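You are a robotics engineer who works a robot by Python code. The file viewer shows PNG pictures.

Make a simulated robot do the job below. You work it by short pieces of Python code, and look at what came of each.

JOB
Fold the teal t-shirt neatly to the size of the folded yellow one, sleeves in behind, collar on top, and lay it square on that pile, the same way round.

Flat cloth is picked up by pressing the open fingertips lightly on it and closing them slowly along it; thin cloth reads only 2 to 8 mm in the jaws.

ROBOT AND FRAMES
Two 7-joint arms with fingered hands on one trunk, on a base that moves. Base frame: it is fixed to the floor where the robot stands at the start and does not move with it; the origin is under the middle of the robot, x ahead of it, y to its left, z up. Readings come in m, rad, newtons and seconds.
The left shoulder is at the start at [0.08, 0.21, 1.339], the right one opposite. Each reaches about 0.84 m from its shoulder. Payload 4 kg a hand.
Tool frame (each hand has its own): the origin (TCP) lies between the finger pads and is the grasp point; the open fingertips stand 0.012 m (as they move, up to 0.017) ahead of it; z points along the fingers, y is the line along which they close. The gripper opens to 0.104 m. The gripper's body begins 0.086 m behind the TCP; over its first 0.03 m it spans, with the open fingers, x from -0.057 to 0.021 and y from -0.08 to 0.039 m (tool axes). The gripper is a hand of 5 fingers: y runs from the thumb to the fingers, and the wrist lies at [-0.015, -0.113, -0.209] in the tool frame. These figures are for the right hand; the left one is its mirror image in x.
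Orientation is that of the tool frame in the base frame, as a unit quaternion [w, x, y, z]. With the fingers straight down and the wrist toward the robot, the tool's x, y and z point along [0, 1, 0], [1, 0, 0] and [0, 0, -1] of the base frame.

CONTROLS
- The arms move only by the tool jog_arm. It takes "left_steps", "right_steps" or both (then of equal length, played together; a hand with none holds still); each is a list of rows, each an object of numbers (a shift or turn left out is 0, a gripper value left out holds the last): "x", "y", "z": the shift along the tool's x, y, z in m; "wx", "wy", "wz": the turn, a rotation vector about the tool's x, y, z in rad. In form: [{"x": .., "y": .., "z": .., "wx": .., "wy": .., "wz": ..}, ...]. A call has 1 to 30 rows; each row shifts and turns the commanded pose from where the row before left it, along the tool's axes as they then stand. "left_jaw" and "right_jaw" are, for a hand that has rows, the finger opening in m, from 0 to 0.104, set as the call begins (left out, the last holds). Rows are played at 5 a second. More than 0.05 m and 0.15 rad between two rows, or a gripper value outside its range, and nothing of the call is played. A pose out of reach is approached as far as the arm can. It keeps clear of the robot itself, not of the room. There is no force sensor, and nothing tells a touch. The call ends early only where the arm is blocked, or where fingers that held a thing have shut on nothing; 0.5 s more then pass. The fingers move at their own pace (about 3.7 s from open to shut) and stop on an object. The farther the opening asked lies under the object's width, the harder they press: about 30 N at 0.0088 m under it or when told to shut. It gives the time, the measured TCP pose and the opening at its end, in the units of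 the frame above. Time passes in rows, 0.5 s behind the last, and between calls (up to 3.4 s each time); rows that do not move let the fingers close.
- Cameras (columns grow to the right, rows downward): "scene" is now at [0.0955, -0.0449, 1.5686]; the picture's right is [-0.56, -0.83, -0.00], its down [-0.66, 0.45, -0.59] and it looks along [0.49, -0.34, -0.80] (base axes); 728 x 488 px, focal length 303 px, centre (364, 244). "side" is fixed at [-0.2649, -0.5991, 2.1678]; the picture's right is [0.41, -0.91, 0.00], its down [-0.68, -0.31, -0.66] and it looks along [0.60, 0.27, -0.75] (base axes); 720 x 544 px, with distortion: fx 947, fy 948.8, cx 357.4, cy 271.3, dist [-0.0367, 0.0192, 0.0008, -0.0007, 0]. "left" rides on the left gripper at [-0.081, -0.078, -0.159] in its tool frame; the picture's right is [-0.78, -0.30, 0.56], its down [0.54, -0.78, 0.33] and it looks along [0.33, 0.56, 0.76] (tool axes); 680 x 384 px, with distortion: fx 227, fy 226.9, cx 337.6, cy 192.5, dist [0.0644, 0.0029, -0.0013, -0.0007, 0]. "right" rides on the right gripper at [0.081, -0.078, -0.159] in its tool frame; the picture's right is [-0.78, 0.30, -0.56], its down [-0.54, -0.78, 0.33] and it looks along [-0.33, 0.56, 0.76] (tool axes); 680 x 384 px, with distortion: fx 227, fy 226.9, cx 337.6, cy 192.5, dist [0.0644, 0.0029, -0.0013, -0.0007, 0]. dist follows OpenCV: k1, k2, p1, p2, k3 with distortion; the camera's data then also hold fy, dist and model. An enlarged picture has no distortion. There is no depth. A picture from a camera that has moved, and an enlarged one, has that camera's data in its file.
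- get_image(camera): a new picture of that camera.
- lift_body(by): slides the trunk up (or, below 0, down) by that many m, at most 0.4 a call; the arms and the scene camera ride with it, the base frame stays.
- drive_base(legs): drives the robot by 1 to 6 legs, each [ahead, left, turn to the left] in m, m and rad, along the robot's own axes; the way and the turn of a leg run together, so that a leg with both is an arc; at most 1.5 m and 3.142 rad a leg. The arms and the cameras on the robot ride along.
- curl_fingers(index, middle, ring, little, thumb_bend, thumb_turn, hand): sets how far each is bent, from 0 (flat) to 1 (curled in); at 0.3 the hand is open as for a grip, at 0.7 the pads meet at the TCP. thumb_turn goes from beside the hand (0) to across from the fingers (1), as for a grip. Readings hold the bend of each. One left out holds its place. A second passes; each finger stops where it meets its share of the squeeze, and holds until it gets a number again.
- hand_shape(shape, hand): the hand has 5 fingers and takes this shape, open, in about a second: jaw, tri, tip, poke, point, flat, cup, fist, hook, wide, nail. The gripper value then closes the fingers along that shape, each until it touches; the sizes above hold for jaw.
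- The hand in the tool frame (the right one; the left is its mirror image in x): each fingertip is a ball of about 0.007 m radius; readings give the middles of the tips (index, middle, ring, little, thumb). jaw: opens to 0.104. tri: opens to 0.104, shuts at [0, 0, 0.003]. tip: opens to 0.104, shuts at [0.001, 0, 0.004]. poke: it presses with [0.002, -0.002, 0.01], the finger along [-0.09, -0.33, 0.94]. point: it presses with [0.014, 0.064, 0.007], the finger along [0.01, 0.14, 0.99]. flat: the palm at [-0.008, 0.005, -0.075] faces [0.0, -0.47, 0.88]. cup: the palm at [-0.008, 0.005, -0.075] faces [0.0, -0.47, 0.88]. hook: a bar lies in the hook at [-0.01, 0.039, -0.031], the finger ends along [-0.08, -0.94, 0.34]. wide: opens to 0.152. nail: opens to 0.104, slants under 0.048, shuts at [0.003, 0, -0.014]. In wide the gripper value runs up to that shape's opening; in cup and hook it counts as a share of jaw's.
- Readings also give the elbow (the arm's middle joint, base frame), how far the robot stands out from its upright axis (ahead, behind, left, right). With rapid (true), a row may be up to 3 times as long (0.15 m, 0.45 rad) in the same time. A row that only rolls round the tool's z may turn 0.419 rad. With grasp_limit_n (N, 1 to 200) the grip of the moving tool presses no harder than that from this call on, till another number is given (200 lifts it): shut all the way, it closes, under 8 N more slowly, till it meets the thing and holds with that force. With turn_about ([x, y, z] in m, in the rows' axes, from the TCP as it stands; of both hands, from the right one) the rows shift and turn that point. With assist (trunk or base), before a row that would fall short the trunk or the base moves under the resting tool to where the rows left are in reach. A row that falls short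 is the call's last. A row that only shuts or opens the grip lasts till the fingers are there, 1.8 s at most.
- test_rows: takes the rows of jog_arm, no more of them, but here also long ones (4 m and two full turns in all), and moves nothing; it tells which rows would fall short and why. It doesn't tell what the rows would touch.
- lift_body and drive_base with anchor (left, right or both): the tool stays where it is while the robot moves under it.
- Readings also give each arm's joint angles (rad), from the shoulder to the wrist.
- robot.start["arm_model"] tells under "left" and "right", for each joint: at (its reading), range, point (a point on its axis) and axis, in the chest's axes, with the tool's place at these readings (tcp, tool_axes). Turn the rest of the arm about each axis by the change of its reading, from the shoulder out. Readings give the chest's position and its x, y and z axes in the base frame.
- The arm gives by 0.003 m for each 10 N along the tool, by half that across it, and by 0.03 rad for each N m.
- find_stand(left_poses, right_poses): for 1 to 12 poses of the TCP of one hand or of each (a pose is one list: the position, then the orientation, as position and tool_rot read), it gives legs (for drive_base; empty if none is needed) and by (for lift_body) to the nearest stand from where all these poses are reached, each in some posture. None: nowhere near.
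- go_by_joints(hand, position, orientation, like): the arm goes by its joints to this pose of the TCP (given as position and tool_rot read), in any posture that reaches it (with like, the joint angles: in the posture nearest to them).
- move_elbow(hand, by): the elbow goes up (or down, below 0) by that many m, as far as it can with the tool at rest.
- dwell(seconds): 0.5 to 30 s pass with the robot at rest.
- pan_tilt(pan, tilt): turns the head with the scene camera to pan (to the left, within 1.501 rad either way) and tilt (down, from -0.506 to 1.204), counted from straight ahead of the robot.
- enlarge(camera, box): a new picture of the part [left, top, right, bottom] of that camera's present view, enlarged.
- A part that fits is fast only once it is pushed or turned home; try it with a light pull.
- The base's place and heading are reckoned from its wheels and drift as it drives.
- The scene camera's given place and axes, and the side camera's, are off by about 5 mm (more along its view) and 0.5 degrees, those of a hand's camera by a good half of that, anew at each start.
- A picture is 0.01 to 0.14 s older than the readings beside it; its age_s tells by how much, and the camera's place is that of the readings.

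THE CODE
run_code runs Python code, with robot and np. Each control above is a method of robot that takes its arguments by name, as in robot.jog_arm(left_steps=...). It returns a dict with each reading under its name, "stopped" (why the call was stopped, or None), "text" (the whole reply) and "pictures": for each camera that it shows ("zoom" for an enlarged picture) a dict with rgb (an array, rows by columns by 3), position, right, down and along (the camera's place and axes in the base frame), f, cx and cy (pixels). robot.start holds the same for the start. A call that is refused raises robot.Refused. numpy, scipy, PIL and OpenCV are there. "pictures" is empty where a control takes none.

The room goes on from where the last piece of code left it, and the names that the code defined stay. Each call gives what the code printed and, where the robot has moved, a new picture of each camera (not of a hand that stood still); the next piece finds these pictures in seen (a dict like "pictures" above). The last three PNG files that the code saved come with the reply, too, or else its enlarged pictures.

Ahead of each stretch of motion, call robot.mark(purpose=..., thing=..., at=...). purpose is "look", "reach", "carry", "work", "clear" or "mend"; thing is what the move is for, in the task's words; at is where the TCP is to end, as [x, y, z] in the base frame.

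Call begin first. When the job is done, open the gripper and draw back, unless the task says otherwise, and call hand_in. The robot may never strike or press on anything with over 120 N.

Request:
begin()

```text
The code runs in /workdir/runs/start0.
time: 0.0
left_position: [0.4942, -0.0495, 1.1153]
left_tool_rot: [-0.001, 0.707, 0.707, 0.0]
left_gripper_width: 0.1036
left_shape: jaw
left_bend: [0.3, 0.3, 0.3, 0.3, 0.3, 0.97]
left_fingertips: [[-0.0061, 0.0578, 0.0028], [0.0111, 0.0586, 0.0041], [0.0278, 0.0612, -0.0005], [0.043, 0.057, -0.0194], [0.0004, -0.0595, 0.0024]]
left_joint angles: [-0.874, 0.744, 0.267, 1.618, -0.548, -1.737, 0.363]
left_elbow: [0.197, 0.062, 1.105]
right_position: [0.3249, -0.3723, 1.0825]
right_tool_rot: [-0.001, 0.708, 0.706, 0.001]
right_gripper_width: 0.1037
right_shape: jaw
right_bend: [0.3, 0.3, 0.3, 0.3, 0.3, 0.97]
right_fingertips: [[0.0062, 0.0572, 0.0026], [-0.0108, 0.0591, 0.0043], [-0.0279, 0.0594, 0.0004], [-0.0435, 0.0567, -0.0186], [0.0, -0.0591, 0.0021]]
right_joint angles: [1.707, 0.344, -0.857, 2.248, 0.745, -1.854, -0.367]
right_elbow: [0.053, -0.296, 1.052]
trunk travel left (down, up): [-0.714, 0.126]
robot x, y, heading: [0.0037, 0.0009, -0.0]
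stands out: [0.57, 0.27, 0.3, 0.44]
chest position: [0.0024, -0.0017, 1.339]
chest axes: [[1.0, 0.0, -0.0018], [0.0, 1.0, 0.0013], [0.0018, -0.0013, 1.0]]
head pan, tilt: [-0.599, 0.932]
at 0 s; pictures: scene, right, left, side
```

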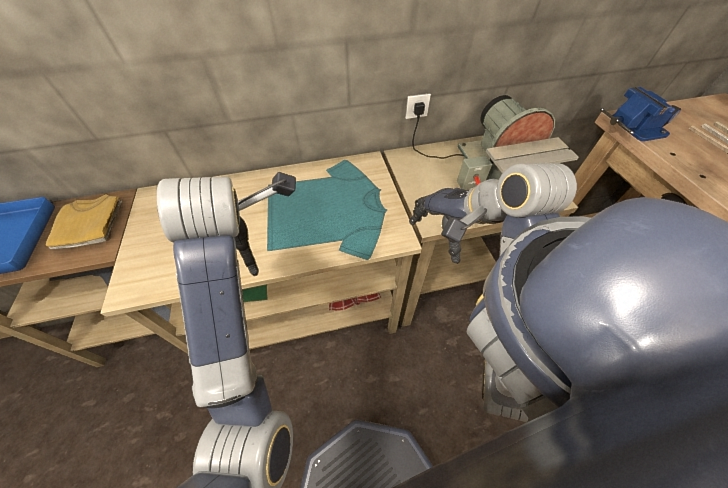

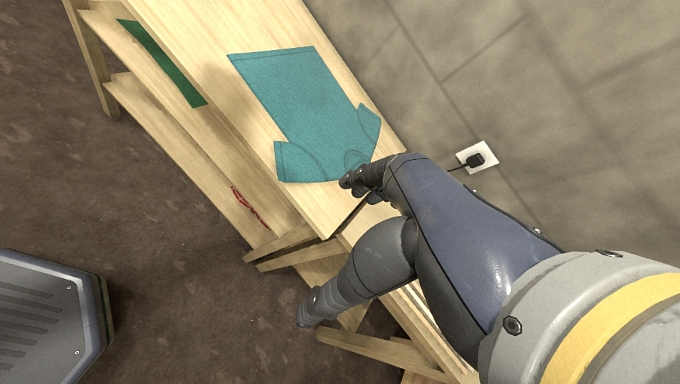

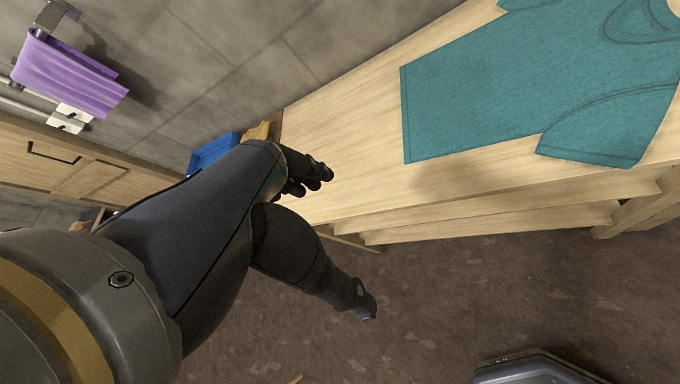

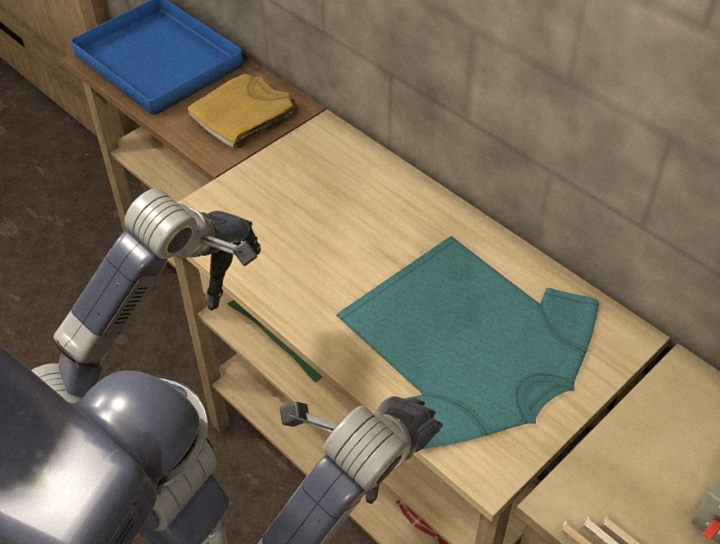

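```python
print(robot.start.keys())
for k,v in robot.start['pictures'].items():
    print(k,{a:(b if a!='rgb' else b.shape) for a,b in v.items()})
print(robot.start['arm_model'])
r1=robot.enlarge(camera='side',box=[170,50,320,170])
r2=robot.enlarge(camera='side',box=[320,210,620,470])
r3=robot.enlarge(camera='scene',box=[30,175,140,265])
```

```text
dict_keys(['stopped', 'text', 'time', 'left_position', 'left_tool_rot', 'left_gripper_width', 'left_shape', 'left_bend', 'left_fingertips', 'left_joint angles', 'left_elbow', 'right_position', 'right_tool_rot', 'right_gripper_width', 'right_shape', 'right_bend', 'right_fingertips', 'right_joint angles', 'right_elbow', 'trunk travel left (down, up)', 'robot x, y, heading', 'stands out', 'chest position', 'chest axes', 'head pan, tilt', 'pictures', 'arm_model'])
scene {'position': array([ 0.0955, -0.0449,  1.5686]), 'right': array([-5.636e-01, -8.261e-01, -1.000e-04]), 'down': array([-0.6639,  0.453 , -0.595 ]), 'along': array([ 0.4916, -0.3353, -0.8037]), 'f': 303.2, 'cx': 364.0, 'cy': 244.0, 'age_s': 0.039, 'rgb': (488, 728, 3)}
right {'position': array([ 0.2461, -0.2902,  1.2417]), 'right': array([ 0.2938, -0.7778,  0.5556]), 'down': array([-0.7781, -0.5323, -0.3337]), 'along': array([ 0.5553, -0.3343, -0.7615]), 'f': 227.0, 'cx': 337.6, 'cy': 192.5, 'fy': 226.9, 'dist': array([ 0.0644,  0.0029, -0.0013, -0.0007,  0.    ]), 'model': 'radial', 'age_s': 0.028, 'rgb': (384, 680, 3)}
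left {'position': array([ 0.416 , -0.131 ,  1.2747]), 'right': array([-0.2965, -0.7752, -0.5578]), 'down': array([-0.7765,  0.5357, -0.3318]), 'along': array([ 0.556 ,  0.3348, -0.7608]), 'f': 227.0, 'cx': 337.6, 'cy': 192.5, 'fy': 226.9, 'dist': array([ 0.0644,  0.0029, -0.0013, -0.0007,  0.    ]), 'model': 'radial', 'age_s': 0.025, 'rgb': (384, 680, 3)}
side {'position': array([-0.2649, -0.5991,  2.1678]), 'right': array([ 0.4116, -0.9113,  0.    ]), 'down': array([-0.6846, -0.3092, -0.6601]), 'along': array([ 0.6016,  0.2717, -0.7512]), 'f': 947.0, 'cx': 357.4, 'cy': 271.3, 'fy': 948.8, 'dist': array([-0.0367,  0.0192,  0.0008, -0.0007,  0.    ]), 'model': 'radial', 'age_s': 0.033, 'rgb': (544, 720, 3)}
{'left': {'at': [-0.87493, 0.74368, 0.26669, 1.61809, -0.54734, -1.73678, 0.36338], 'range': [[-1.8675, 1.8675], [-1.15192, 2.16421], [-2.56563, 2.56563], [0.03491, 2.56563], [-2.86234, 2.86234], [-2.00713, 2.00713], [-3.00197, 3.00197]], 'point': [[0.0775, 0.2118, 0.07], [0.0776, 0.2117, 0.0], [0.1168, 0.1649, -0.0661], [0.1951, 0.0631, -0.2335], [0.2468, 0.0402, -0.1533], [0.3763, -0.0312, -0.0128], [0.4185, -0.0313, -0.0686]], 'axis': [[-0.0018, 0.0013, 1.0], [-0.7675, -0.6411, -0.0005], [-0.4353, 0.5206, 0.7345], [-0.6164, -0.767, 0.1783], [-0.6349, 0.3501, -0.6887], [-0.284, -0.9348, -0.2134], [-0.6037, 0.0014, 0.7972]], 'slides': [False, False, False, False, False, False, False], 'tcp': [0.4902, -0.0465, -0.2218], 'tool_axes': [[0.0007, 1.0, -0.0013], [1.0, -0.0007, 0.0024], [0.0024, -0.0013, -1.0]]}, 'right': {'at': [1.70763, 0.34383, -0.85713, 2.24851, 0.74613, -1.85302, -0.36704], 'range': [[-1.8675, 1.8675], [-1.15192, 2.16421], [-2.56563, 2.56563], [0.03491, 2.56563], [-2.86234, 2.86234], [-2.00713, 2.00713], [-3.00197, 3.00197]], 'point': [[0.0775, -0.2082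, 0.0705], [0.0776, -0.2083, 0.0005], [0.0737, -0.2384, -0.0842], [0.0511, -0.2946, -0.2863], [0.0958, -0.3136, -0.2011], [0.207, -0.384, -0.0453], [0.2493, -0.3842, -0.1011]], 'axis': [[0.0018, -0.0013, -1.0], [-0.9906, 0.1364, -0.0019], [-0.0443, -0.3352, -0.9411], [-0.746, -0.6154, 0.2544], [0.5454, -0.3455, 0.7637], [-0.2885, -0.9328, -0.216], [0.604, -0.0022, -0.797]], 'slides': [False, False, False, False, False, False, False], 'tcp': [0.3211, -0.3695, -0.2542], 'tool_axes': [[0.0026, 1.0, -0.0008], [1.0, -0.0026, 0.0027], [0.0027, -0.0008, -1.0]]}}
at 0 s; pictures: 002_zoom.png, 003_zoom.png, 004_zoom.png
```

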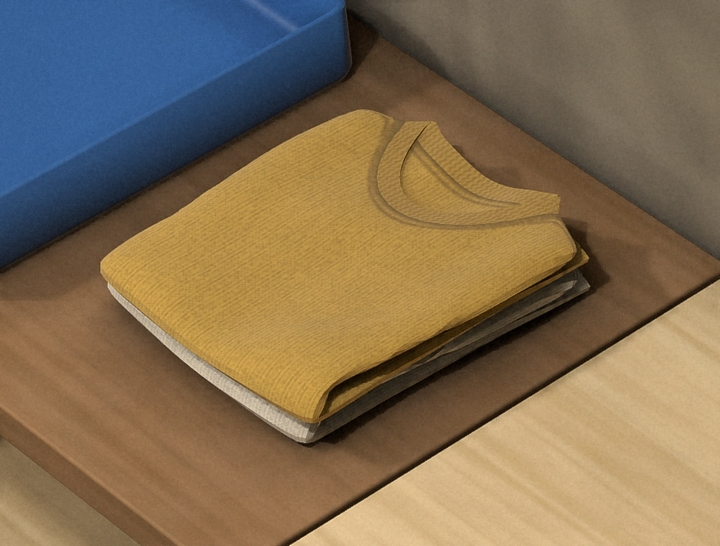

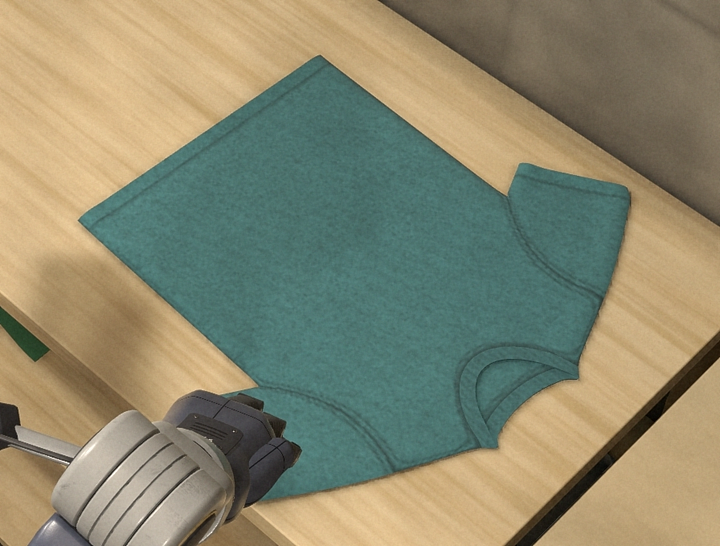

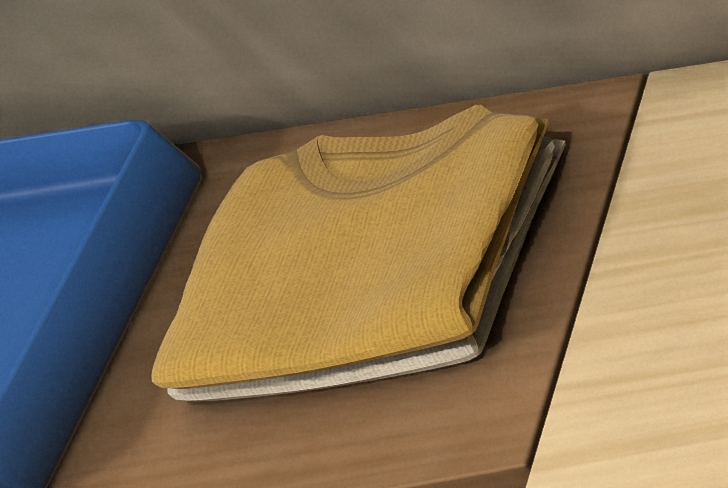

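```python
import cv2
from PIL import Image
S=robot.start['pictures']
def ray(cam,u,v):
    f=cam['f'];fy=cam.get('fy',f)
    K=np.array([[f,0,cam['cx']],[0,fy,cam['cy']],[0,0,1.]])
    d=cam.get('dist',None)
    if d is not None:
        p=cv2.undistortPointsIter(np.array([[[u,v]]],float),K,np.array(d,float),None,None,(cv2.TERM_CRITERIA_COUNT|cv2.TERM_CRITERIA_EPS,50,1e-9))[0,0]
    else:
        p=[(u-cam['cx'])/f,(v-cam['cy'])/fy]
    r=np.array(cam['right'])*p[0]+np.array(cam['down'])*p[1]+np.array(cam['along'])
    return np.array(cam['position']),r/np.linalg.norm(r)
def onz(cam,u,v,z):
    o,r=ray(cam,u,v); return o+r*(z-o[2])/r[2]
def tri(*obs):
    A=np.zeros((3,3));b=np.zeros(3);R=[]
    for cam,u,v in obs:
        o,r=ray(cam,u,v);M=np.eye(3)-np.outer(r,r);A+=M;b+=M@o;R.append((o,M))
    p=np.linalg.solve(A,b)
    return p,[round(float(np.linalg.norm(M@(p-o))),4) for o,M in R]
def proj(cam,P):
    P=np.atleast_2d(P)-np.array(cam['position'])
    x=P@np.array(cam['right']);y=P@np.array(cam['down']);z=P@np.array(cam['along'])
    x=x/z;y=y/z
    d=cam.get('dist',None)
    if d is not None:
        k1,k2,p1,p2,k3=d;r2=x*x+y*y;c=1+k1*r2+k2*r2**2+k3*r2**3
        x,y=x*c+2*p1*x*y+p2*(r2+2*x*x),y*c+p1*(r2+2*y*y)+2*p2*x*y
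    return np.stack([cam['f']*x+cam['cx'],cam.get('fy',cam['f'])*y+cam['cy']],-1)
def ortho(cam,z,x0,x1,y0,y1,res=0.001,name=None,grid=0.05):
    # top view: up = +x, left = +y
    xs=np.arange(x1,x0,-res);ys=np.arange(y1,y0,-res)
    X,Y=np.meshgrid(xs,ys,indexing='ij')
    uv=proj(cam,np.stack([X.ravel(),Y.ravel(),np.full(X.size,z)],-1)).reshape(X.shape+(2,)).astype(np.float32)
    im=cv2.remap(np.ascontiguousarray(cam['rgb']),uv[...,0],uv[...,1],cv2.INTER_CUBIC)
    if grid:
        ov=im.copy()
        for x in np.arange(np.ceil(x0/grid)*grid,x1,grid):
            r=int(round((x1-x)/res));cv2.line(ov,(0,r),(im.shape[1],r),(255,255,255),1)
        for y in np.arange(np.ceil(y0/grid)*grid,y1,grid):
            c=int(round((y1-y)/res));cv2.line(ov,(c,0),(c,im.shape[0]),(255,255,255),1)
        im=cv2.addWeighted(ov,0.3,im,0.7,0)
        for x in np.arange(np.ceil(x0/grid)*grid,x1,grid):
            r=int(round((x1-x)/res));cv2.putText(im,'%.2f'%x,(2,r-2),0,0.38,(255,0,0),1)
        for y in np.arange(np.ceil(y0/grid)*grid,y1,grid):
            c=int(round((y1-y)/res));cv2.putText(im,'%.2f'%y,(c+1,11),0,0.38,(255,0,0),1)
    if name: Image.fromarray(im).save(name)
    return im
np.set_printoptions(precision=4,suppress=True)
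Zy_side=r1['pictures']['zoom'];Zt_side=r2['pictures']['zoom'];Zy_scene=r3['pictures']['zoom']
print({a:b for a,b in Zy_side.items() if a!='rgb'})
r4=robot.enlarge(camera='scene',box=[250,150,410,270]);Zt_scene=r4['pictures']['zoom']
r5=robot.enlarge(camera='side',box=[490,350,610,440])
r6=robot.enlarge(camera='left',box=[380,0,680,180]);Zt_left=r6['pictures']['zoom']
```

```text
{'position': array([-0.2649, -0.5991,  2.1678]), 'right': array([ 0.4116, -0.9113,  0.    ]), 'down': array([-0.6846, -0.3092, -0.6601]), 'along': array([ 0.6016,  0.2717, -0.7512]), 'f': 4293.8, 'cx': 871.0, 'cy': 1004.9, 'age_s': 0.033}
at 0 s; pictures: 005_zoom.png, 006_zoom.png, 007_zoom.png
```

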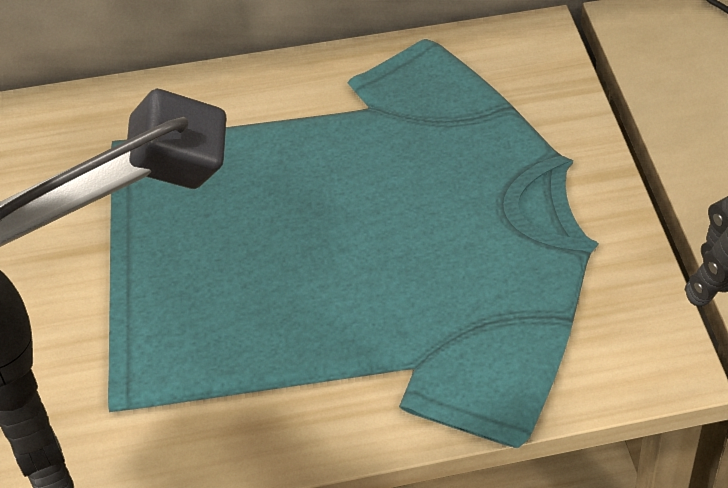

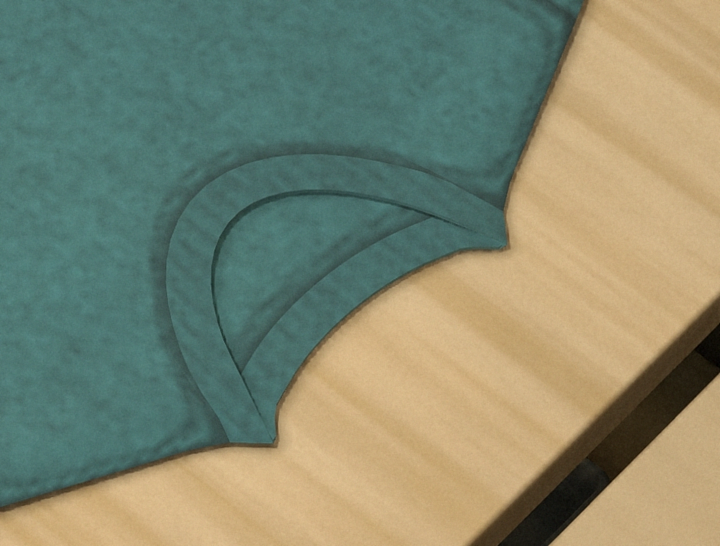

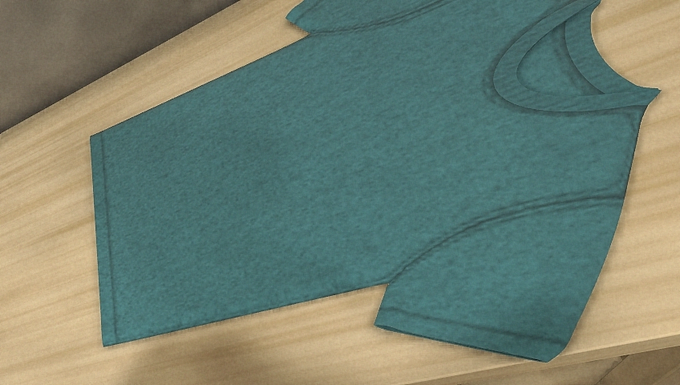

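```python
print('hem near',tri((Zt_side,79,219),(Zt_scene,109,411),(Zt_left,104,346)))
print('hem far',tri((Zt_side,320,55),(Zt_scene,111,141),(Zt_left,91,137)))
print('pit far',tri((Zt_side,508,196),(Zt_scene,368,108),(Zt_left,309,35)))
print('collar near',tri((Zt_side,498,448),(Zt_scene,598,244),(Zt_left,660,91)))
print('collar far',tri((Zt_side,579,379),(Zt_scene,573,161)))
print('sl far in',tri((Zt_side,520,164),(Zt_scene,348,82),(Zt_left,286,19)))
print('sl far out',tri((Zt_side,630,190),(Zt_scene,430,39)))
print('sl near in',tri((Zt_scene,400,406),(Zt_left,375,323)))
print('sl near out',tri((Zt_scene,521,447),(Zt_left,550,361)))
print('pit near',tri((Zt_side,259,386),(Zt_scene,413,369),(Zt_left,387,282)))
print('yellow collar L',tri((Zy_side,433,121),(Zy_scene,322,136)))
print('yellow collar R',tri((Zy_side,559,196),(Zy_scene,479,105)))
print('yellow BL',tri((Zy_side,101,268),(Zy_scene,153,378)))
print('yellow BR',tri((Zy_side,316,421),(Zy_scene,472,333)))
print('yellow TR low',tri((Zy_side,589,260),(Zy_scene,548,120)))
print('white TR',tri((Zy_side,590,288),(Zy_scene,565,141)))
print('table far left corner',tri((S['side'],327,110),(S['scene'],138,188)))
print('table far right corner',tri((S['side'],669,338),(S['scene'],380,151)))
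print('table near right corner',tri((S['side'],494,516),(S['scene'],421,249)))
```

```text
hem near (array([ 0.7342, -0.1057,  0.7757]), [0.0017, 0.0024, 0.0024])
hem far (array([ 1.0037, -0.233 ,  0.7902]), [0.0017, 0.0047, 0.0049])
pit far (array([ 0.9053, -0.4484,  0.7934]), [0.0008, 0.0035, 0.003])
collar near (array([ 0.6437, -0.5189,  0.7968]), [0.0019, 0.0022, 0.0017])
collar far (array([ 0.739 , -0.5607,  0.7939]), [0.0004, 0.0004])
sl far in (array([ 0.9407, -0.448 ,  0.7994]), [0.0007, 0.0032, 0.0027])
sl far out (array([ 0.9572, -0.5467,  0.7932]), [0.0003, 0.0003])
sl near in (array([ 0.5988, -0.2943,  0.7893]), [0.0026, 0.0026])
sl near out (array([ 0.5131, -0.3481,  0.7918]), [0.0016, 0.0016])
pit near (array([ 0.6234, -0.3211,  0.7922]), [0.0014, 0.0033, 0.0027])
yellow collar L (array([1.3092, 0.365 , 0.7885]), [0.0035, 0.0035])
yellow collar R (array([1.2758, 0.2735, 0.793 ]), [0.0035, 0.0035])
yellow BL (array([1.1359, 0.4637, 0.7886]), [0.006, 0.006])
yellow BR (array([1.095 , 0.3166, 0.769 ]), [0.003, 0.003])
yellow TR low (array([1.243 , 0.2401, 0.787 ]), [0.0037, 0.0037])
white TR (array([1.2456, 0.2418, 0.7662]), [0.0035, 0.0035])
table far left corner (array([1.285 , 0.1797, 0.7672]), [0.0036, 0.0036])
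table far right corner (array([ 0.92  , -0.6871,  0.7979]), [0.0008, 0.0008])
table near right corner (array([ 0.4575, -0.5094,  0.7878]), [0.0021, 0.0021])
at 0 s; pictures: none, as the robot has not moved
```

```python
a=ortho(S['side'],0.79,0.35,1.5,-0.8,0.8,res=0.0016,name='o_side.png',grid=0.1)
b=ortho(S['scene'],0.79,0.35,1.5,-0.8,0.8,res=0.0016,name='o_scene.png',grid=0.1)
```

```text
at 0 s; pictures: o_side.png, o_scene.png
```

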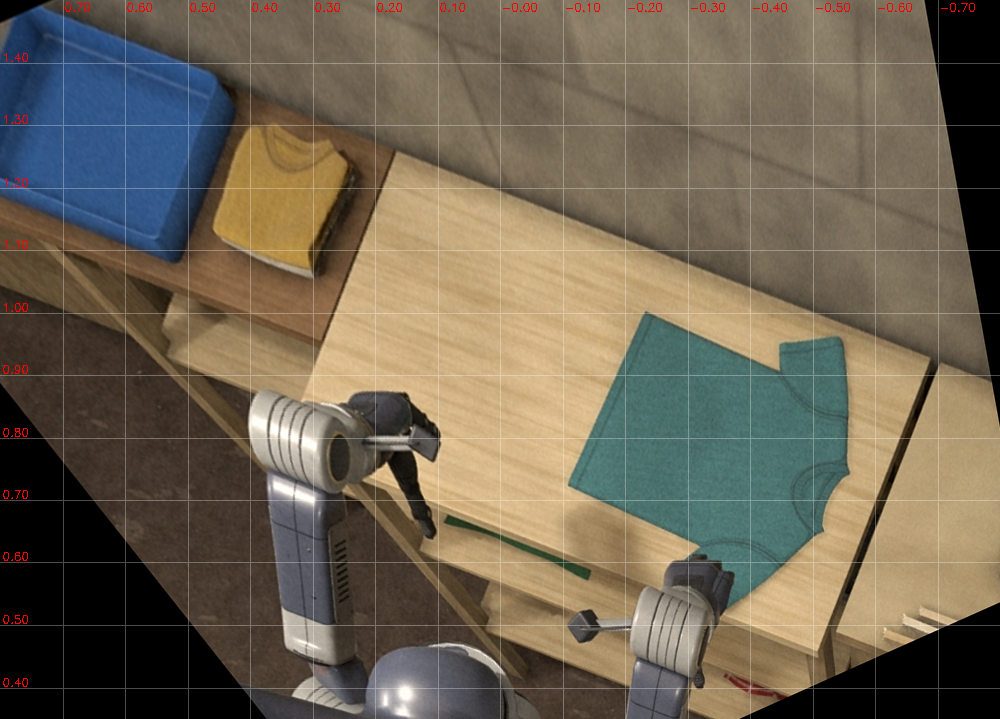

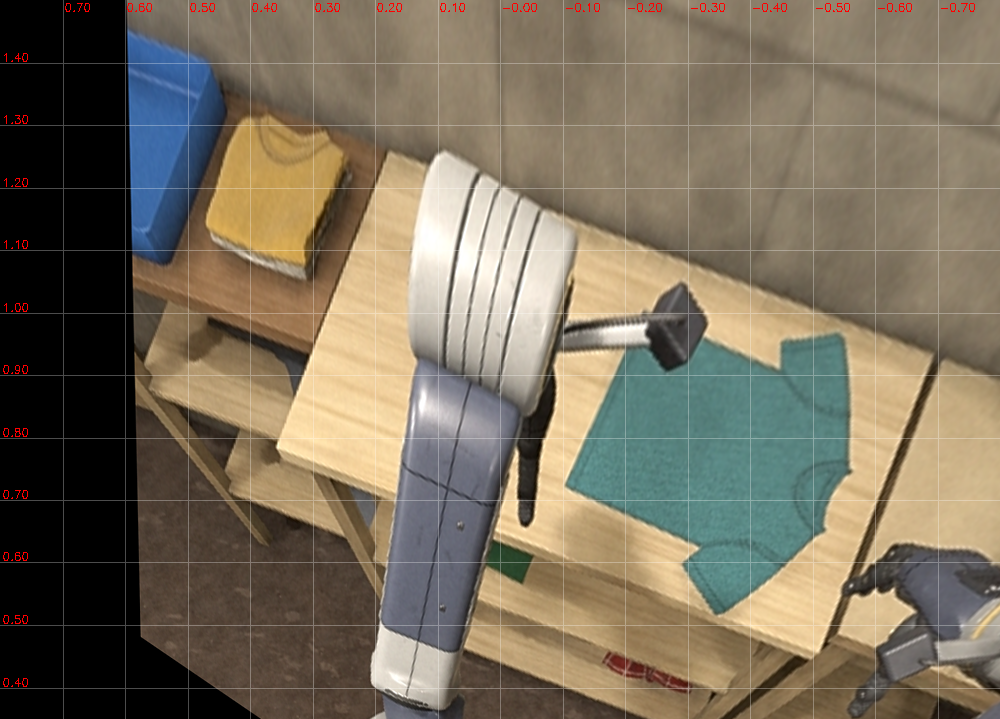

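```python
ra=robot.enlarge(camera='scene',box=[270,380,450,488]);Zb=ra['pictures']['zoom']
rb=robot.enlarge(camera='scene',box=[220,220,460,380]);Zl=rb['pictures']['zoom']
rc=robot.enlarge(camera='right',box=[0,0,360,384]);Zr=rc['pictures']['zoom']
```

```text
at 0 s; pictures: 008_zoom.png, 009_zoom.png, 010_zoom.png
```

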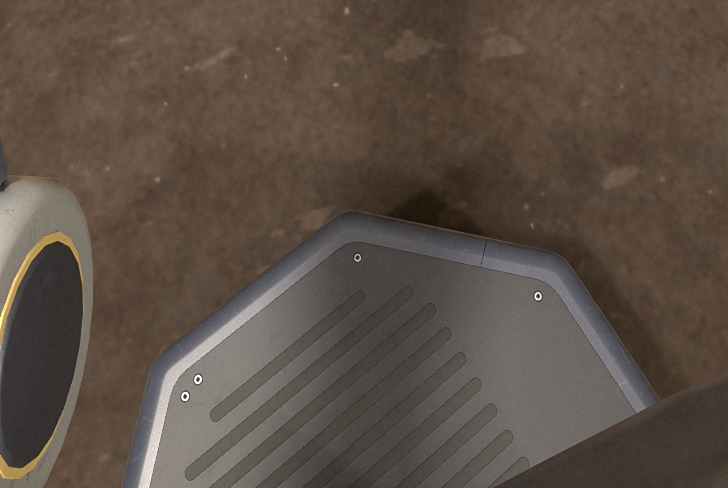

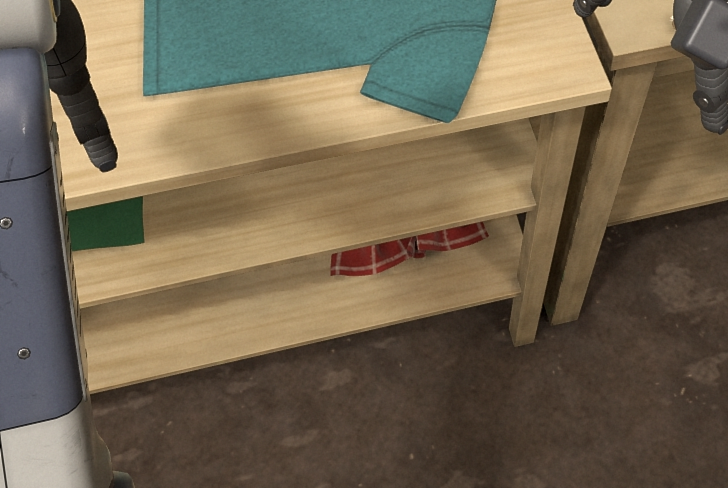

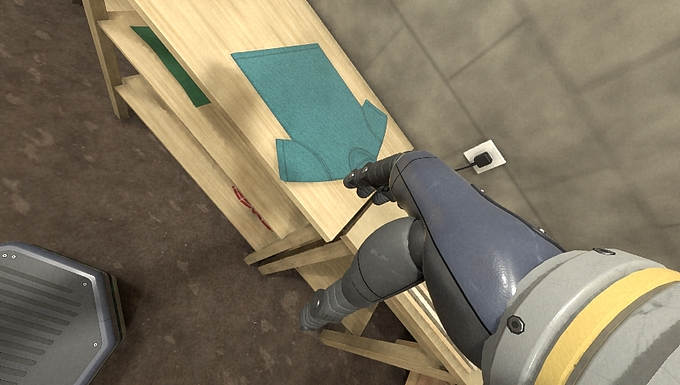

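```python
from scipy.optimize import least_squares
from scipy.spatial.transform import Rotation as Rot
def corr(cam,d):
    c=dict(cam);B=np.stack([cam['right'],cam['down'],cam['along']],1)
    U,_,Vt=np.linalg.svd(B);B=U@Vt
    B2=B@Rot.from_rotvec(d[3:]).as_matrix()
    c['position']=np.array(cam['position'])+B@d[:3];c['right'],c['down'],c['along']=B2.T
    return c
sig={'side':[.005,.005,.008,.009,.009,.009],'scene':[.005,.005,.008,.009,.009,.009],'left':[.003,.003,.004,.005,.005,.005],'right':[.003,.003,.004,.005,.005,.005]}
Zr_=Zr
obs={
'hemN':(1,[('side',Zt_side,79,219),('scene',Zt_scene,109,411),('left',Zt_left,104,346),('right',Zr,231,54)]),
'hemF':(1,[('side',Zt_side,320,55),('scene',Zt_scene,111,141),('left',Zt_left,91,137),('right',Zr,318,43)]),
'pitF':(1,[('side',Zt_side,508,196),('scene',Zt_scene,368,108),('left',Zt_left,309,35),('right',Zr,361,106)]),
'colN':(1,[('side',Zt_side,498,448),('scene',Zt_scene,598,244),('left',Zt_left,660,91)]),
'colF':(1,[('side',Zt_side,579,379),('scene',Zt_scene,573,161)]),
'slFi':(1,[('side',Zt_side,520,164),('scene',Zt_scene,348,82),('left',Zt_left,286,19),('right',Zr,366,99)]),
'slFo':(1,[('side',Zt_side,630,190),('scene',Zt_scene,430,39),('right',Zr,387,116)]),
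'slNi':(1,[('scene',Zt_scene,400,406),('left',Zt_left,375,323),('right',Zr,276,139)]),
'slNo':(1,[('scene',Zt_scene,521,447),('left',Zt_left,550,361),('right',Zr,281,180)]),
'pitN':(1,[('side',Zt_side,259,386),('scene',Zt_scene,413,369),('left',Zt_left,387,282),('right',Zr,290,139)]),
'yCL':(0,[('side',Zy_side,433,121),('scene',Zy_scene,322,136)]),
'yCR':(0,[('side',Zy_side,559,196),('scene',Zy_scene,479,105)]),
'yTR':(0,[('side',Zy_side,589,260),('scene',Zy_scene,548,120)]),
'wTR':(0,[('side',Zy_side,590,288),('scene',Zy_scene,565,141)]),
'tFL':(2,[('side',S['side'],327,110),('scene',Zy_scene,649,73)]),
'tFR':(2,[('side',S['side'],669,338),('scene',Zt_scene,567,5)]),
'tNR':(2,[('side',S['side'],494,516),('scene',Zl,611,88),('right',Zr,327,240)]),
}
names=list(obs);cams=['side','scene','left','right']
P0=np.array([tri(*[(c,u,v) for _,c,u,v in obs[n][1]])[0] for n in names])
def res(x):
    D={c:x[6*i:6*i+6] for i,c in enumerate(cams)};z=x[24];P=x[25:].reshape(-1,3);r=[]
    for c in cams: r+=list(D[c]/sig[c])
    for n,p in zip(names,P):
        for cn,c,u,v in obs[n][1]: r+=list((proj(corr(c,D[cn]),p)[0]-[u,v])/1.5)
        if obs[n][0]==1: r.append((p[2]-z-0.003)/0.0015)
        if obs[n][0]==2: r.append((p[2]-z)/0.001)
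    return np.array(r)
sol=least_squares(res,np.r_[np.zeros(24),0.788,P0.ravel()])
x=sol.x;print('cost',sol.cost,'z',x[24],np.sqrt(np.linalg.inv(sol.jac.T@sol.jac)[24,24]))
D={c:x[6*i:6*i+6] for i,c in enumerate(cams)};print(D)
P=dict(zip(names,x[25:].reshape(-1,3)))
e=P['tFL']-P['tFR'];TH=np.arctan2(-e[0],e[1]);print('heading',np.degrees(TH))
def uv(p): return np.array([p[0]*np.cos(TH)+p[1]*np.sin(TH),-p[0]*np.sin(TH)+p[1]*np.cos(TH),p[2]])
for n in names: print(n,P[n],uv(P[n]))
C=lambda c,n:corr(c,D[n])
print('screw',tri((C(Zb,'scene'),357,258),(C(Zr,'right'),85,284)),tri((C(Zb,'scene'),538,296),(C(Zr,'right'),96,345)))
print('socket',uv(tri((C(S['scene'],'scene'),419,107),(C(Zr,'right'),483,157))[0]))
print('socket corner',uv(tri((C(S['scene'],'scene'),408,96),(C(Zr,'right'),490,139))[0]))
print('leg foot',uv(onz(C(Zl,'scene'),515,346,0)),uv(onz(C(Zl,'scene'),534,342,0)))
```

```text
cost 10.888795906664571 z 0.7936621119808013 0.0054224868331738405
{'side': array([-0.0023,  0.001 , -0.0046,  0.0004, -0.002 ,  0.007 ]), 'scene': array([ 0.0013, -0.0026,  0.0094, -0.0037, -0.0014,  0.0101]), 'left': array([-0.0001,  0.0026,  0.0018, -0.0037, -0.0001,  0.0012]), 'right': array([ 0.0022, -0.0012, -0.0004,  0.0012,  0.0014, -0.0029])}
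heading -21.578810634207258
hemN [ 0.7171 -0.1061  0.7965] [0.7058 0.1651 0.7965]
hemF [ 0.9922 -0.2313  0.7966] [1.0077 0.1498 0.7966]
pitF [ 0.8974 -0.4445  0.7958] [ 0.9979 -0.0833  0.7958]
colN [ 0.6393 -0.5144  0.7966] [ 0.7836 -0.2433  0.7966]
colF [ 0.731  -0.5563  0.7967] [ 0.8844 -0.2485  0.7967]
slFi [ 0.9364 -0.4456  0.7975] [ 1.0346 -0.07    0.7975]
slFo [ 0.9466 -0.5436  0.7969] [ 1.0802 -0.1573  0.7969]
slNi [ 0.5931 -0.2901  0.7967] [ 0.6582 -0.0517  0.7967]
slNo [ 0.5099 -0.3435  0.7965] [ 0.6005 -0.1319  0.7965]
pitN [ 0.6175 -0.3169  0.7969] [ 0.6907 -0.0676  0.7969]
yCL [1.2677 0.3421 0.8229] [1.0531 0.7844 0.8229]
yCR [1.2376 0.255  0.8246] [1.0571 0.6923 0.8246]
yTR [1.206  0.223  0.8182] [1.0394 0.6509 0.8182]
wTR [1.2077 0.2245 0.7987] [1.0405 0.6529 0.7987]
tFL [1.2524 0.1682 0.7936] [1.1028 0.617  0.7936]
tFR [ 0.9148 -0.6853  0.7938] [ 1.1028 -0.3008  0.7938]
tNR [ 0.4509 -0.5028  0.7935] [ 0.6042 -0.3017  0.7935]
screw (array([ 0.2061, -0.087 ,  0.2279]), [0.0018, 0.0018]) (array([ 0.0865, -0.2073,  0.2265]), [0.0028, 0.0028])
socket [ 1.0808 -0.4319  0.9755]
socket corner [ 1.1021 -0.3955  1.01  ]
leg foot [ 0.6329 -0.2584  0.    ] [ 0.6321 -0.2924  0.    ]
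at 0 s; pictures: none, as the robot has not moved
```

```python
AM=robot.start['arm_model']
def fk(h,q):
    m=AM[h];R=np.eye(3);t=np.zeros(3);pts=[]
    for i in range(7):
        a=np.array(m['axis'][i]);a=a/np.linalg.norm(a);p=np.array(m['point'][i])
        pts.append(R@p+t)
        Ri=Rot.from_rotvec(a*(q[i]-m['at'][i])).as_matrix()
        t=t+R@(p-Ri@p);R=R@Ri
    T0=np.array(m['tool_axes']).T
    return R@np.array(m['tcp'])+t,R@T0,np.array(pts)
def Rz(a): return Rot.from_rotvec([0,0,a]).as_matrix()
R0=np.array([[0,1,0],[1,0,0],[0,0,-1.]]).T
def ori(yaw=0,tilt=0,lean=0):
    # degrees; yaw about vertical (left +), tilt>0: fingers point ahead; lean>0: fingers point left
    return Rz(np.radians(yaw))@Rot.from_rotvec([0,-np.radians(tilt),0]).as_matrix()@Rot.from_rotvec([np.radians(lean),0,0]).as_matrix()@R0
def ik(h,p,R,q0,w=0.002):
    lo,hi=np.array(AM[h]['range']).T
    def f(q):
        pp,RR,_=fk(h,q)
        return np.r_[pp-p,0.3*Rot.from_matrix(RR@R.T).as_rotvec(),w*(q-q0)]
    s=least_squares(f,np.clip(q0,lo+.031,hi-.031),bounds=(lo+.03,hi-.03))
    return s.x,np.linalg.norm(s.fun[:6]),np.min(np.minimum(s.x-lo,hi-s.x))
for h in AM:
    p,R,pts=fk(h,AM[h]['at']);print(h,p,np.linalg.norm(pts[3]-pts[1]),np.linalg.norm(pts[5]-pts[3]),np.linalg.norm(pts[6]-pts[5]),R.T@(pts[5]-p),R.T@(pts[6]-p))
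def ortho2(cam,z,u0,u1,v0,v1,th,res=0.001,name=None,grid=0.05,org=(0,0)):
    c=dict(cam);Rr=Rz(-th)
    c['position']=Rr@(np.array(cam['position'])-np.r_[org,0])
    for k in('right','down','along'): c[k]=Rr@np.array(cam[k])
    return ortho(c,z,u0,u1,v0,v1,res,name,grid)
ortho2(C(Zt_scene,'scene'),0.7965,0.57,1.12,-0.32,0.22,TH,0.0006,'a.png')
ya=ortho2(C(Zy_side,'side'),0.822,0.8,1.12,0.6,0.9,TH,0.0006,None,0.02)
yb=ortho2(C(Zy_scene,'scene'),0.822,0.8,1.12,0.6,0.9,TH,0.0006,None,0.02)
Image.fromarray(np.hstack([ya,yb])).save('b.png')
```

```text
left [ 0.4902 -0.0465 -0.2218] 0.30068332178556234 0.30072316172852404 0.06996063178674129 [ 0.0149 -0.1134 -0.2093] [ 0.015  -0.0713 -0.1534]
right [ 0.3211 -0.3695 -0.2542] 0.3006728787237053 0.30062962262558224 0.07002121107207443 [-0.015  -0.1135 -0.2092] [-0.015  -0.0713 -0.1533]
at 0 s; pictures: a.png, b.png
```

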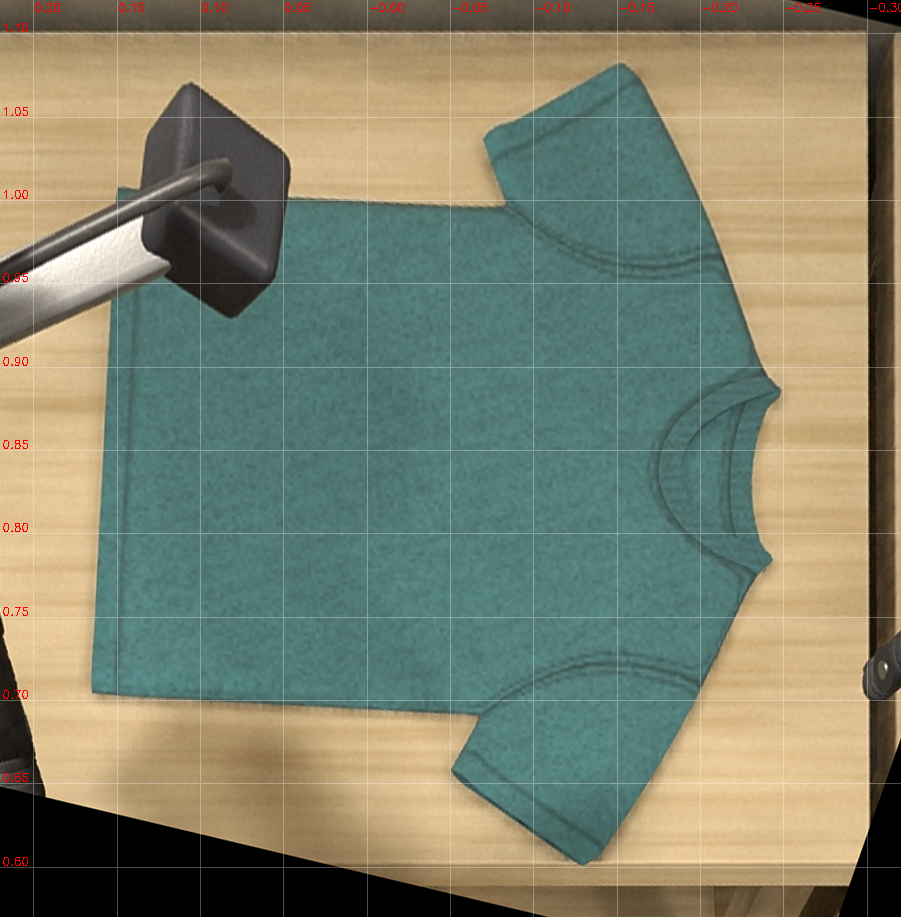

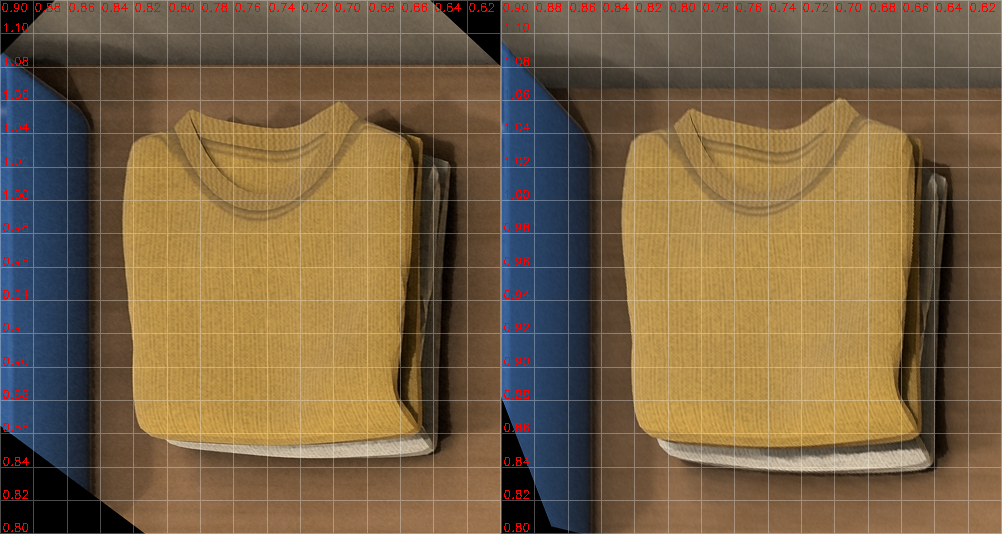

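```python
def chk(h,bu,bv,bh,dz,path,q0=None):
    q=np.array(AM[h]['at']) if q0 is None else q0;out=[]
    Rb=Rz(np.radians(bh))
    for p,R in path:
        pc=Rb.T@(np.array(p)-[bu,bv,1.339+dz]);q,e,m=ik(h,pc,Rb.T@R,q)
        _,_,pts=fk(h,q)
        out.append((round(e,3),round(m,2),round(np.linalg.norm(pts[5]-pts[1]),2),(Rb@pts[3]+[bu,bv,1.339+dz]).round(2).tolist()))
    return out
for bu,dz in((0.32,0),(0.31,-0.06),(0.29,-0.1)):
    print(bu,dz)
    for h,v in(('left',0.135),('right',-0.208)):
        path=[((0.93,v,0.9),ori()),((0.94,v,0.81),ori()),((0.97,v,1.0),ori(0,10)),((1.03,v,1.17),ori(0,20)),((0.85,v,0.98),ori(0,25)),((0.66,v,0.815),ori(0,30)),((0.97,v,0.81),ori(0,0))]
        print(h,chk(h,bu,-0.03,0,dz,path))
```

```text
0.32 0
left [(np.float64(0.0), np.float64(1.01), np.float64(0.48), [0.52, 0.12, 1.07]), (np.float64(0.0), np.float64(0.77), np.float64(0.54), [0.53, 0.13, 1.07]), (np.float64(0.0), np.float64(0.97), np.float64(0.45), [0.54, 0.12, 1.08]), (np.float64(0.0), np.float64(0.84), np.float64(0.46), [0.62, 0.1, 1.15]), (np.float64(0.0), np.float64(0.76), np.float64(0.34), [0.37, 0.19, 1.04]), (np.float64(0.0), np.float64(0.52), np.float64(0.41), [0.21, 0.15, 1.11]), (np.float64(0.0), np.float64(0.58), np.float64(0.56), [0.57, 0.18, 1.09])]
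right [(np.float64(0.0), np.float64(1.04), np.float64(0.48), [0.54, -0.33, 1.09]), (np.float64(0.0), np.float64(0.78), np.float64(0.54), [0.55, -0.32, 1.09]), (np.float64(0.0), np.float64(0.98), np.float64(0.45), [0.56, -0.34, 1.11]), (np.float64(0.0), np.float64(0.87), np.float64(0.45), [0.62, -0.35, 1.18]), (np.float64(0.0), np.float64(0.76), np.float64(0.34), [0.37, -0.23, 1.04]), (np.float64(0.0), np.float64(0.53), np.float64(0.4), [0.21, -0.21, 1.11]), (np.float64(0.0), np.float64(0.58), np.float64(0.56), [0.56, -0.24, 1.09])]
0.31 -0.06
left [(np.float64(0.0), np.float64(0.85), np.float64(0.46), [0.53, 0.12, 1.02]), (np.float64(0.0), np.float64(0.94), np.float64(0.51), [0.53, 0.12, 1.02]), (np.float64(0.0), np.float64(0.82), np.float64(0.45), [0.56, 0.11, 1.04]), (np.float64(0.0), np.float64(0.75), np.float64(0.47), [0.63, 0.1, 1.13]), (np.float64(0.0), np.float64(0.66), np.float64(0.32), [0.4, 0.17, 0.98]), (np.float64(0.0), np.float64(0.47), np.float64(0.35), [0.25, 0.33, 1.06]), (np.float64(0.0), np.float64(0.77), np.float64(0.54), [0.56, 0.15, 1.03])]
right [(np.float64(0.0), np.float64(0.88), np.float64(0.46), [0.55, -0.34, 1.05]), (np.float64(0.0), np.float64(0.95), np.float64(0.51), [0.55, -0.33, 1.04]), (np.float64(0.0), np.float64(0.85), np.float64(0.44), [0.57, -0.35, 1.07]), (np.float64(0.0), np.float64(0.79), np.float64(0.47), [0.64, -0.35, 1.16]), (np.float64(0.0), np.float64(0.66), np.float64(0.31), [0.4, -0.26, 0.98]), (np.float64(0.0), np.float64(0.46), np.float64(0.35), [0.18, -0.22, 1.06]), (np.float64(0.0), np.float64(0.77), np.float64(0.54), [0.56, -0.24, 1.03])]
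0.29 -0.1
left [(np.float64(0.0), np.float64(0.77), np.float64(0.47), [0.54, 0.11, 1.0]), (np.float64(0.0), np.float64(0.95), np.float64(0.51), [0.53, 0.12, 0.99]), (np.float64(0.0), np.float64(0.76), np.float64(0.46), [0.57, 0.11, 1.03]), (np.float64(0.0), np.float64(0.74), np.float64(0.49), [0.63, 0.11, 1.12]), (np.float64(0.0), np.float64(0.66), np.float64(0.32), [0.42, 0.15, 0.94]), (np.float64(0.0), np.float64(0.47), np.float64(0.31), [0.17, 0.15, 1.02]), (np.float64(0.0), np.float64(0.77), np.float64(0.54), [0.56, 0.18, 1.01])]
right [(np.float64(0.0), np.float64(0.82), np.float64(0.47), [0.55, -0.35, 1.03]), (np.float64(0.0), np.float64(0.95), np.float64(0.51), [0.55, -0.33, 1.01]), (np.float64(0.0), np.float64(0.8), np.float64(0.46), [0.58, -0.35, 1.06]), (np.float64(0.0), np.float64(0.79), np.float64(0.49), [0.64, -0.34, 1.15]), (np.float64(0.0), np.float64(0.66), np.float64(0.31), [0.42, -0.3, 0.95]), (np.float64(0.0), np.float64(0.48), np.float64(0.31), [0.17, -0.22, 1.02]), (np.float64(0.0), np.float64(0.77), np.float64(0.54), [0.56, -0.24, 1.01])]
at 0 s; pictures: none, as the robot has not moved
```

```python
def W(u,v,z=0): return Rz(TH)@np.array([u,v,z])
last=robot.start
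def leg_to(u,v,hd,st):
    x,y,h=st['robot x, y, heading'];d=Rz(-h)@(W(u,v)-[x,y,0]);t=TH+np.radians(hd)-h
    if abs(t)<1e-3: return [float(d[0]),float(d[1]),float(t)]
    V=np.array([[np.sin(t)/t,-(1-np.cos(t))/t],[(1-np.cos(t))/t,np.sin(t)/t]])
    a=np.linalg.solve(V,d[:2]);return [float(a[0]),float(a[1]),float(t)]
lg=leg_to(0.315,-0.03,0,last);print(lg)
robot.mark(purpose='reach',thing='teal t-shirt',at=W(0.81,-0.08,1.115).tolist())
last=robot.drive_base(legs=[lg]);print(last['text'])
x,y,h=last['robot x, y, heading'];print(uv([x,y,0]),np.degrees(h-TH))
```

```text
[0.30213177237957894, -0.09054848957468484, -0.3766212942312824]
time: 2.5
left_position: [0.728, -0.3642, 1.1164]
left_tool_rot: [0.0, 0.825, 0.566, 0.001]
left_gripper_width: 0.1036
left_shape: jaw
left_bend: [0.3, 0.3, 0.3, 0.3, 0.3, 0.97]
left_fingertips: [[-0.0061, 0.0578, 0.0028], [0.0111, 0.0586, 0.0041], [0.0278, 0.0612, -0.0005], [0.043, 0.057, -0.0194], [0.0004, -0.0595, 0.0024]]
left_joint angles: [-0.874, 0.744, 0.267, 1.62, -0.548, -1.74, 0.361]
left_elbow: [0.492, -0.156, 1.105]
right_position: [0.4544, -0.605, 1.0838]
right_tool_rot: [0.0, 0.825, 0.565, 0.001]
right_gripper_width: 0.1037
right_shape: jaw
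right_bend: [0.3, 0.3, 0.3, 0.3, 0.3, 0.97]
right_fingertips: [[0.0062, 0.0572, 0.0026], [-0.0108, 0.0591, 0.0043], [-0.0279, 0.0594, 0.0004], [-0.0435, 0.0567, -0.0186], [0.0, -0.0591, 0.0021]]
right_joint angles: [1.709, 0.344, -0.857, 2.251, 0.747, -1.855, -0.367]
right_elbow: [0.23, -0.438, 1.052]
trunk travel left (down, up): [-0.714, 0.126]
robot x, y, heading: [0.2883, -0.1422, -0.367]
stands out: [0.57, 0.27, 0.3, 0.43]
chest position: [0.286, -0.1437, 1.339]
chest axes: [[0.9336, -0.3583, 0.0001], [0.3583, 0.9336, 0.0003], [-0.0002, -0.0003, 1.0]]
head pan, tilt: [-0.599, 0.932]
[ 0.3204 -0.0262  0.    ] 0.5512595529060463
at 2 s; pictures: scene, right, left, side
```

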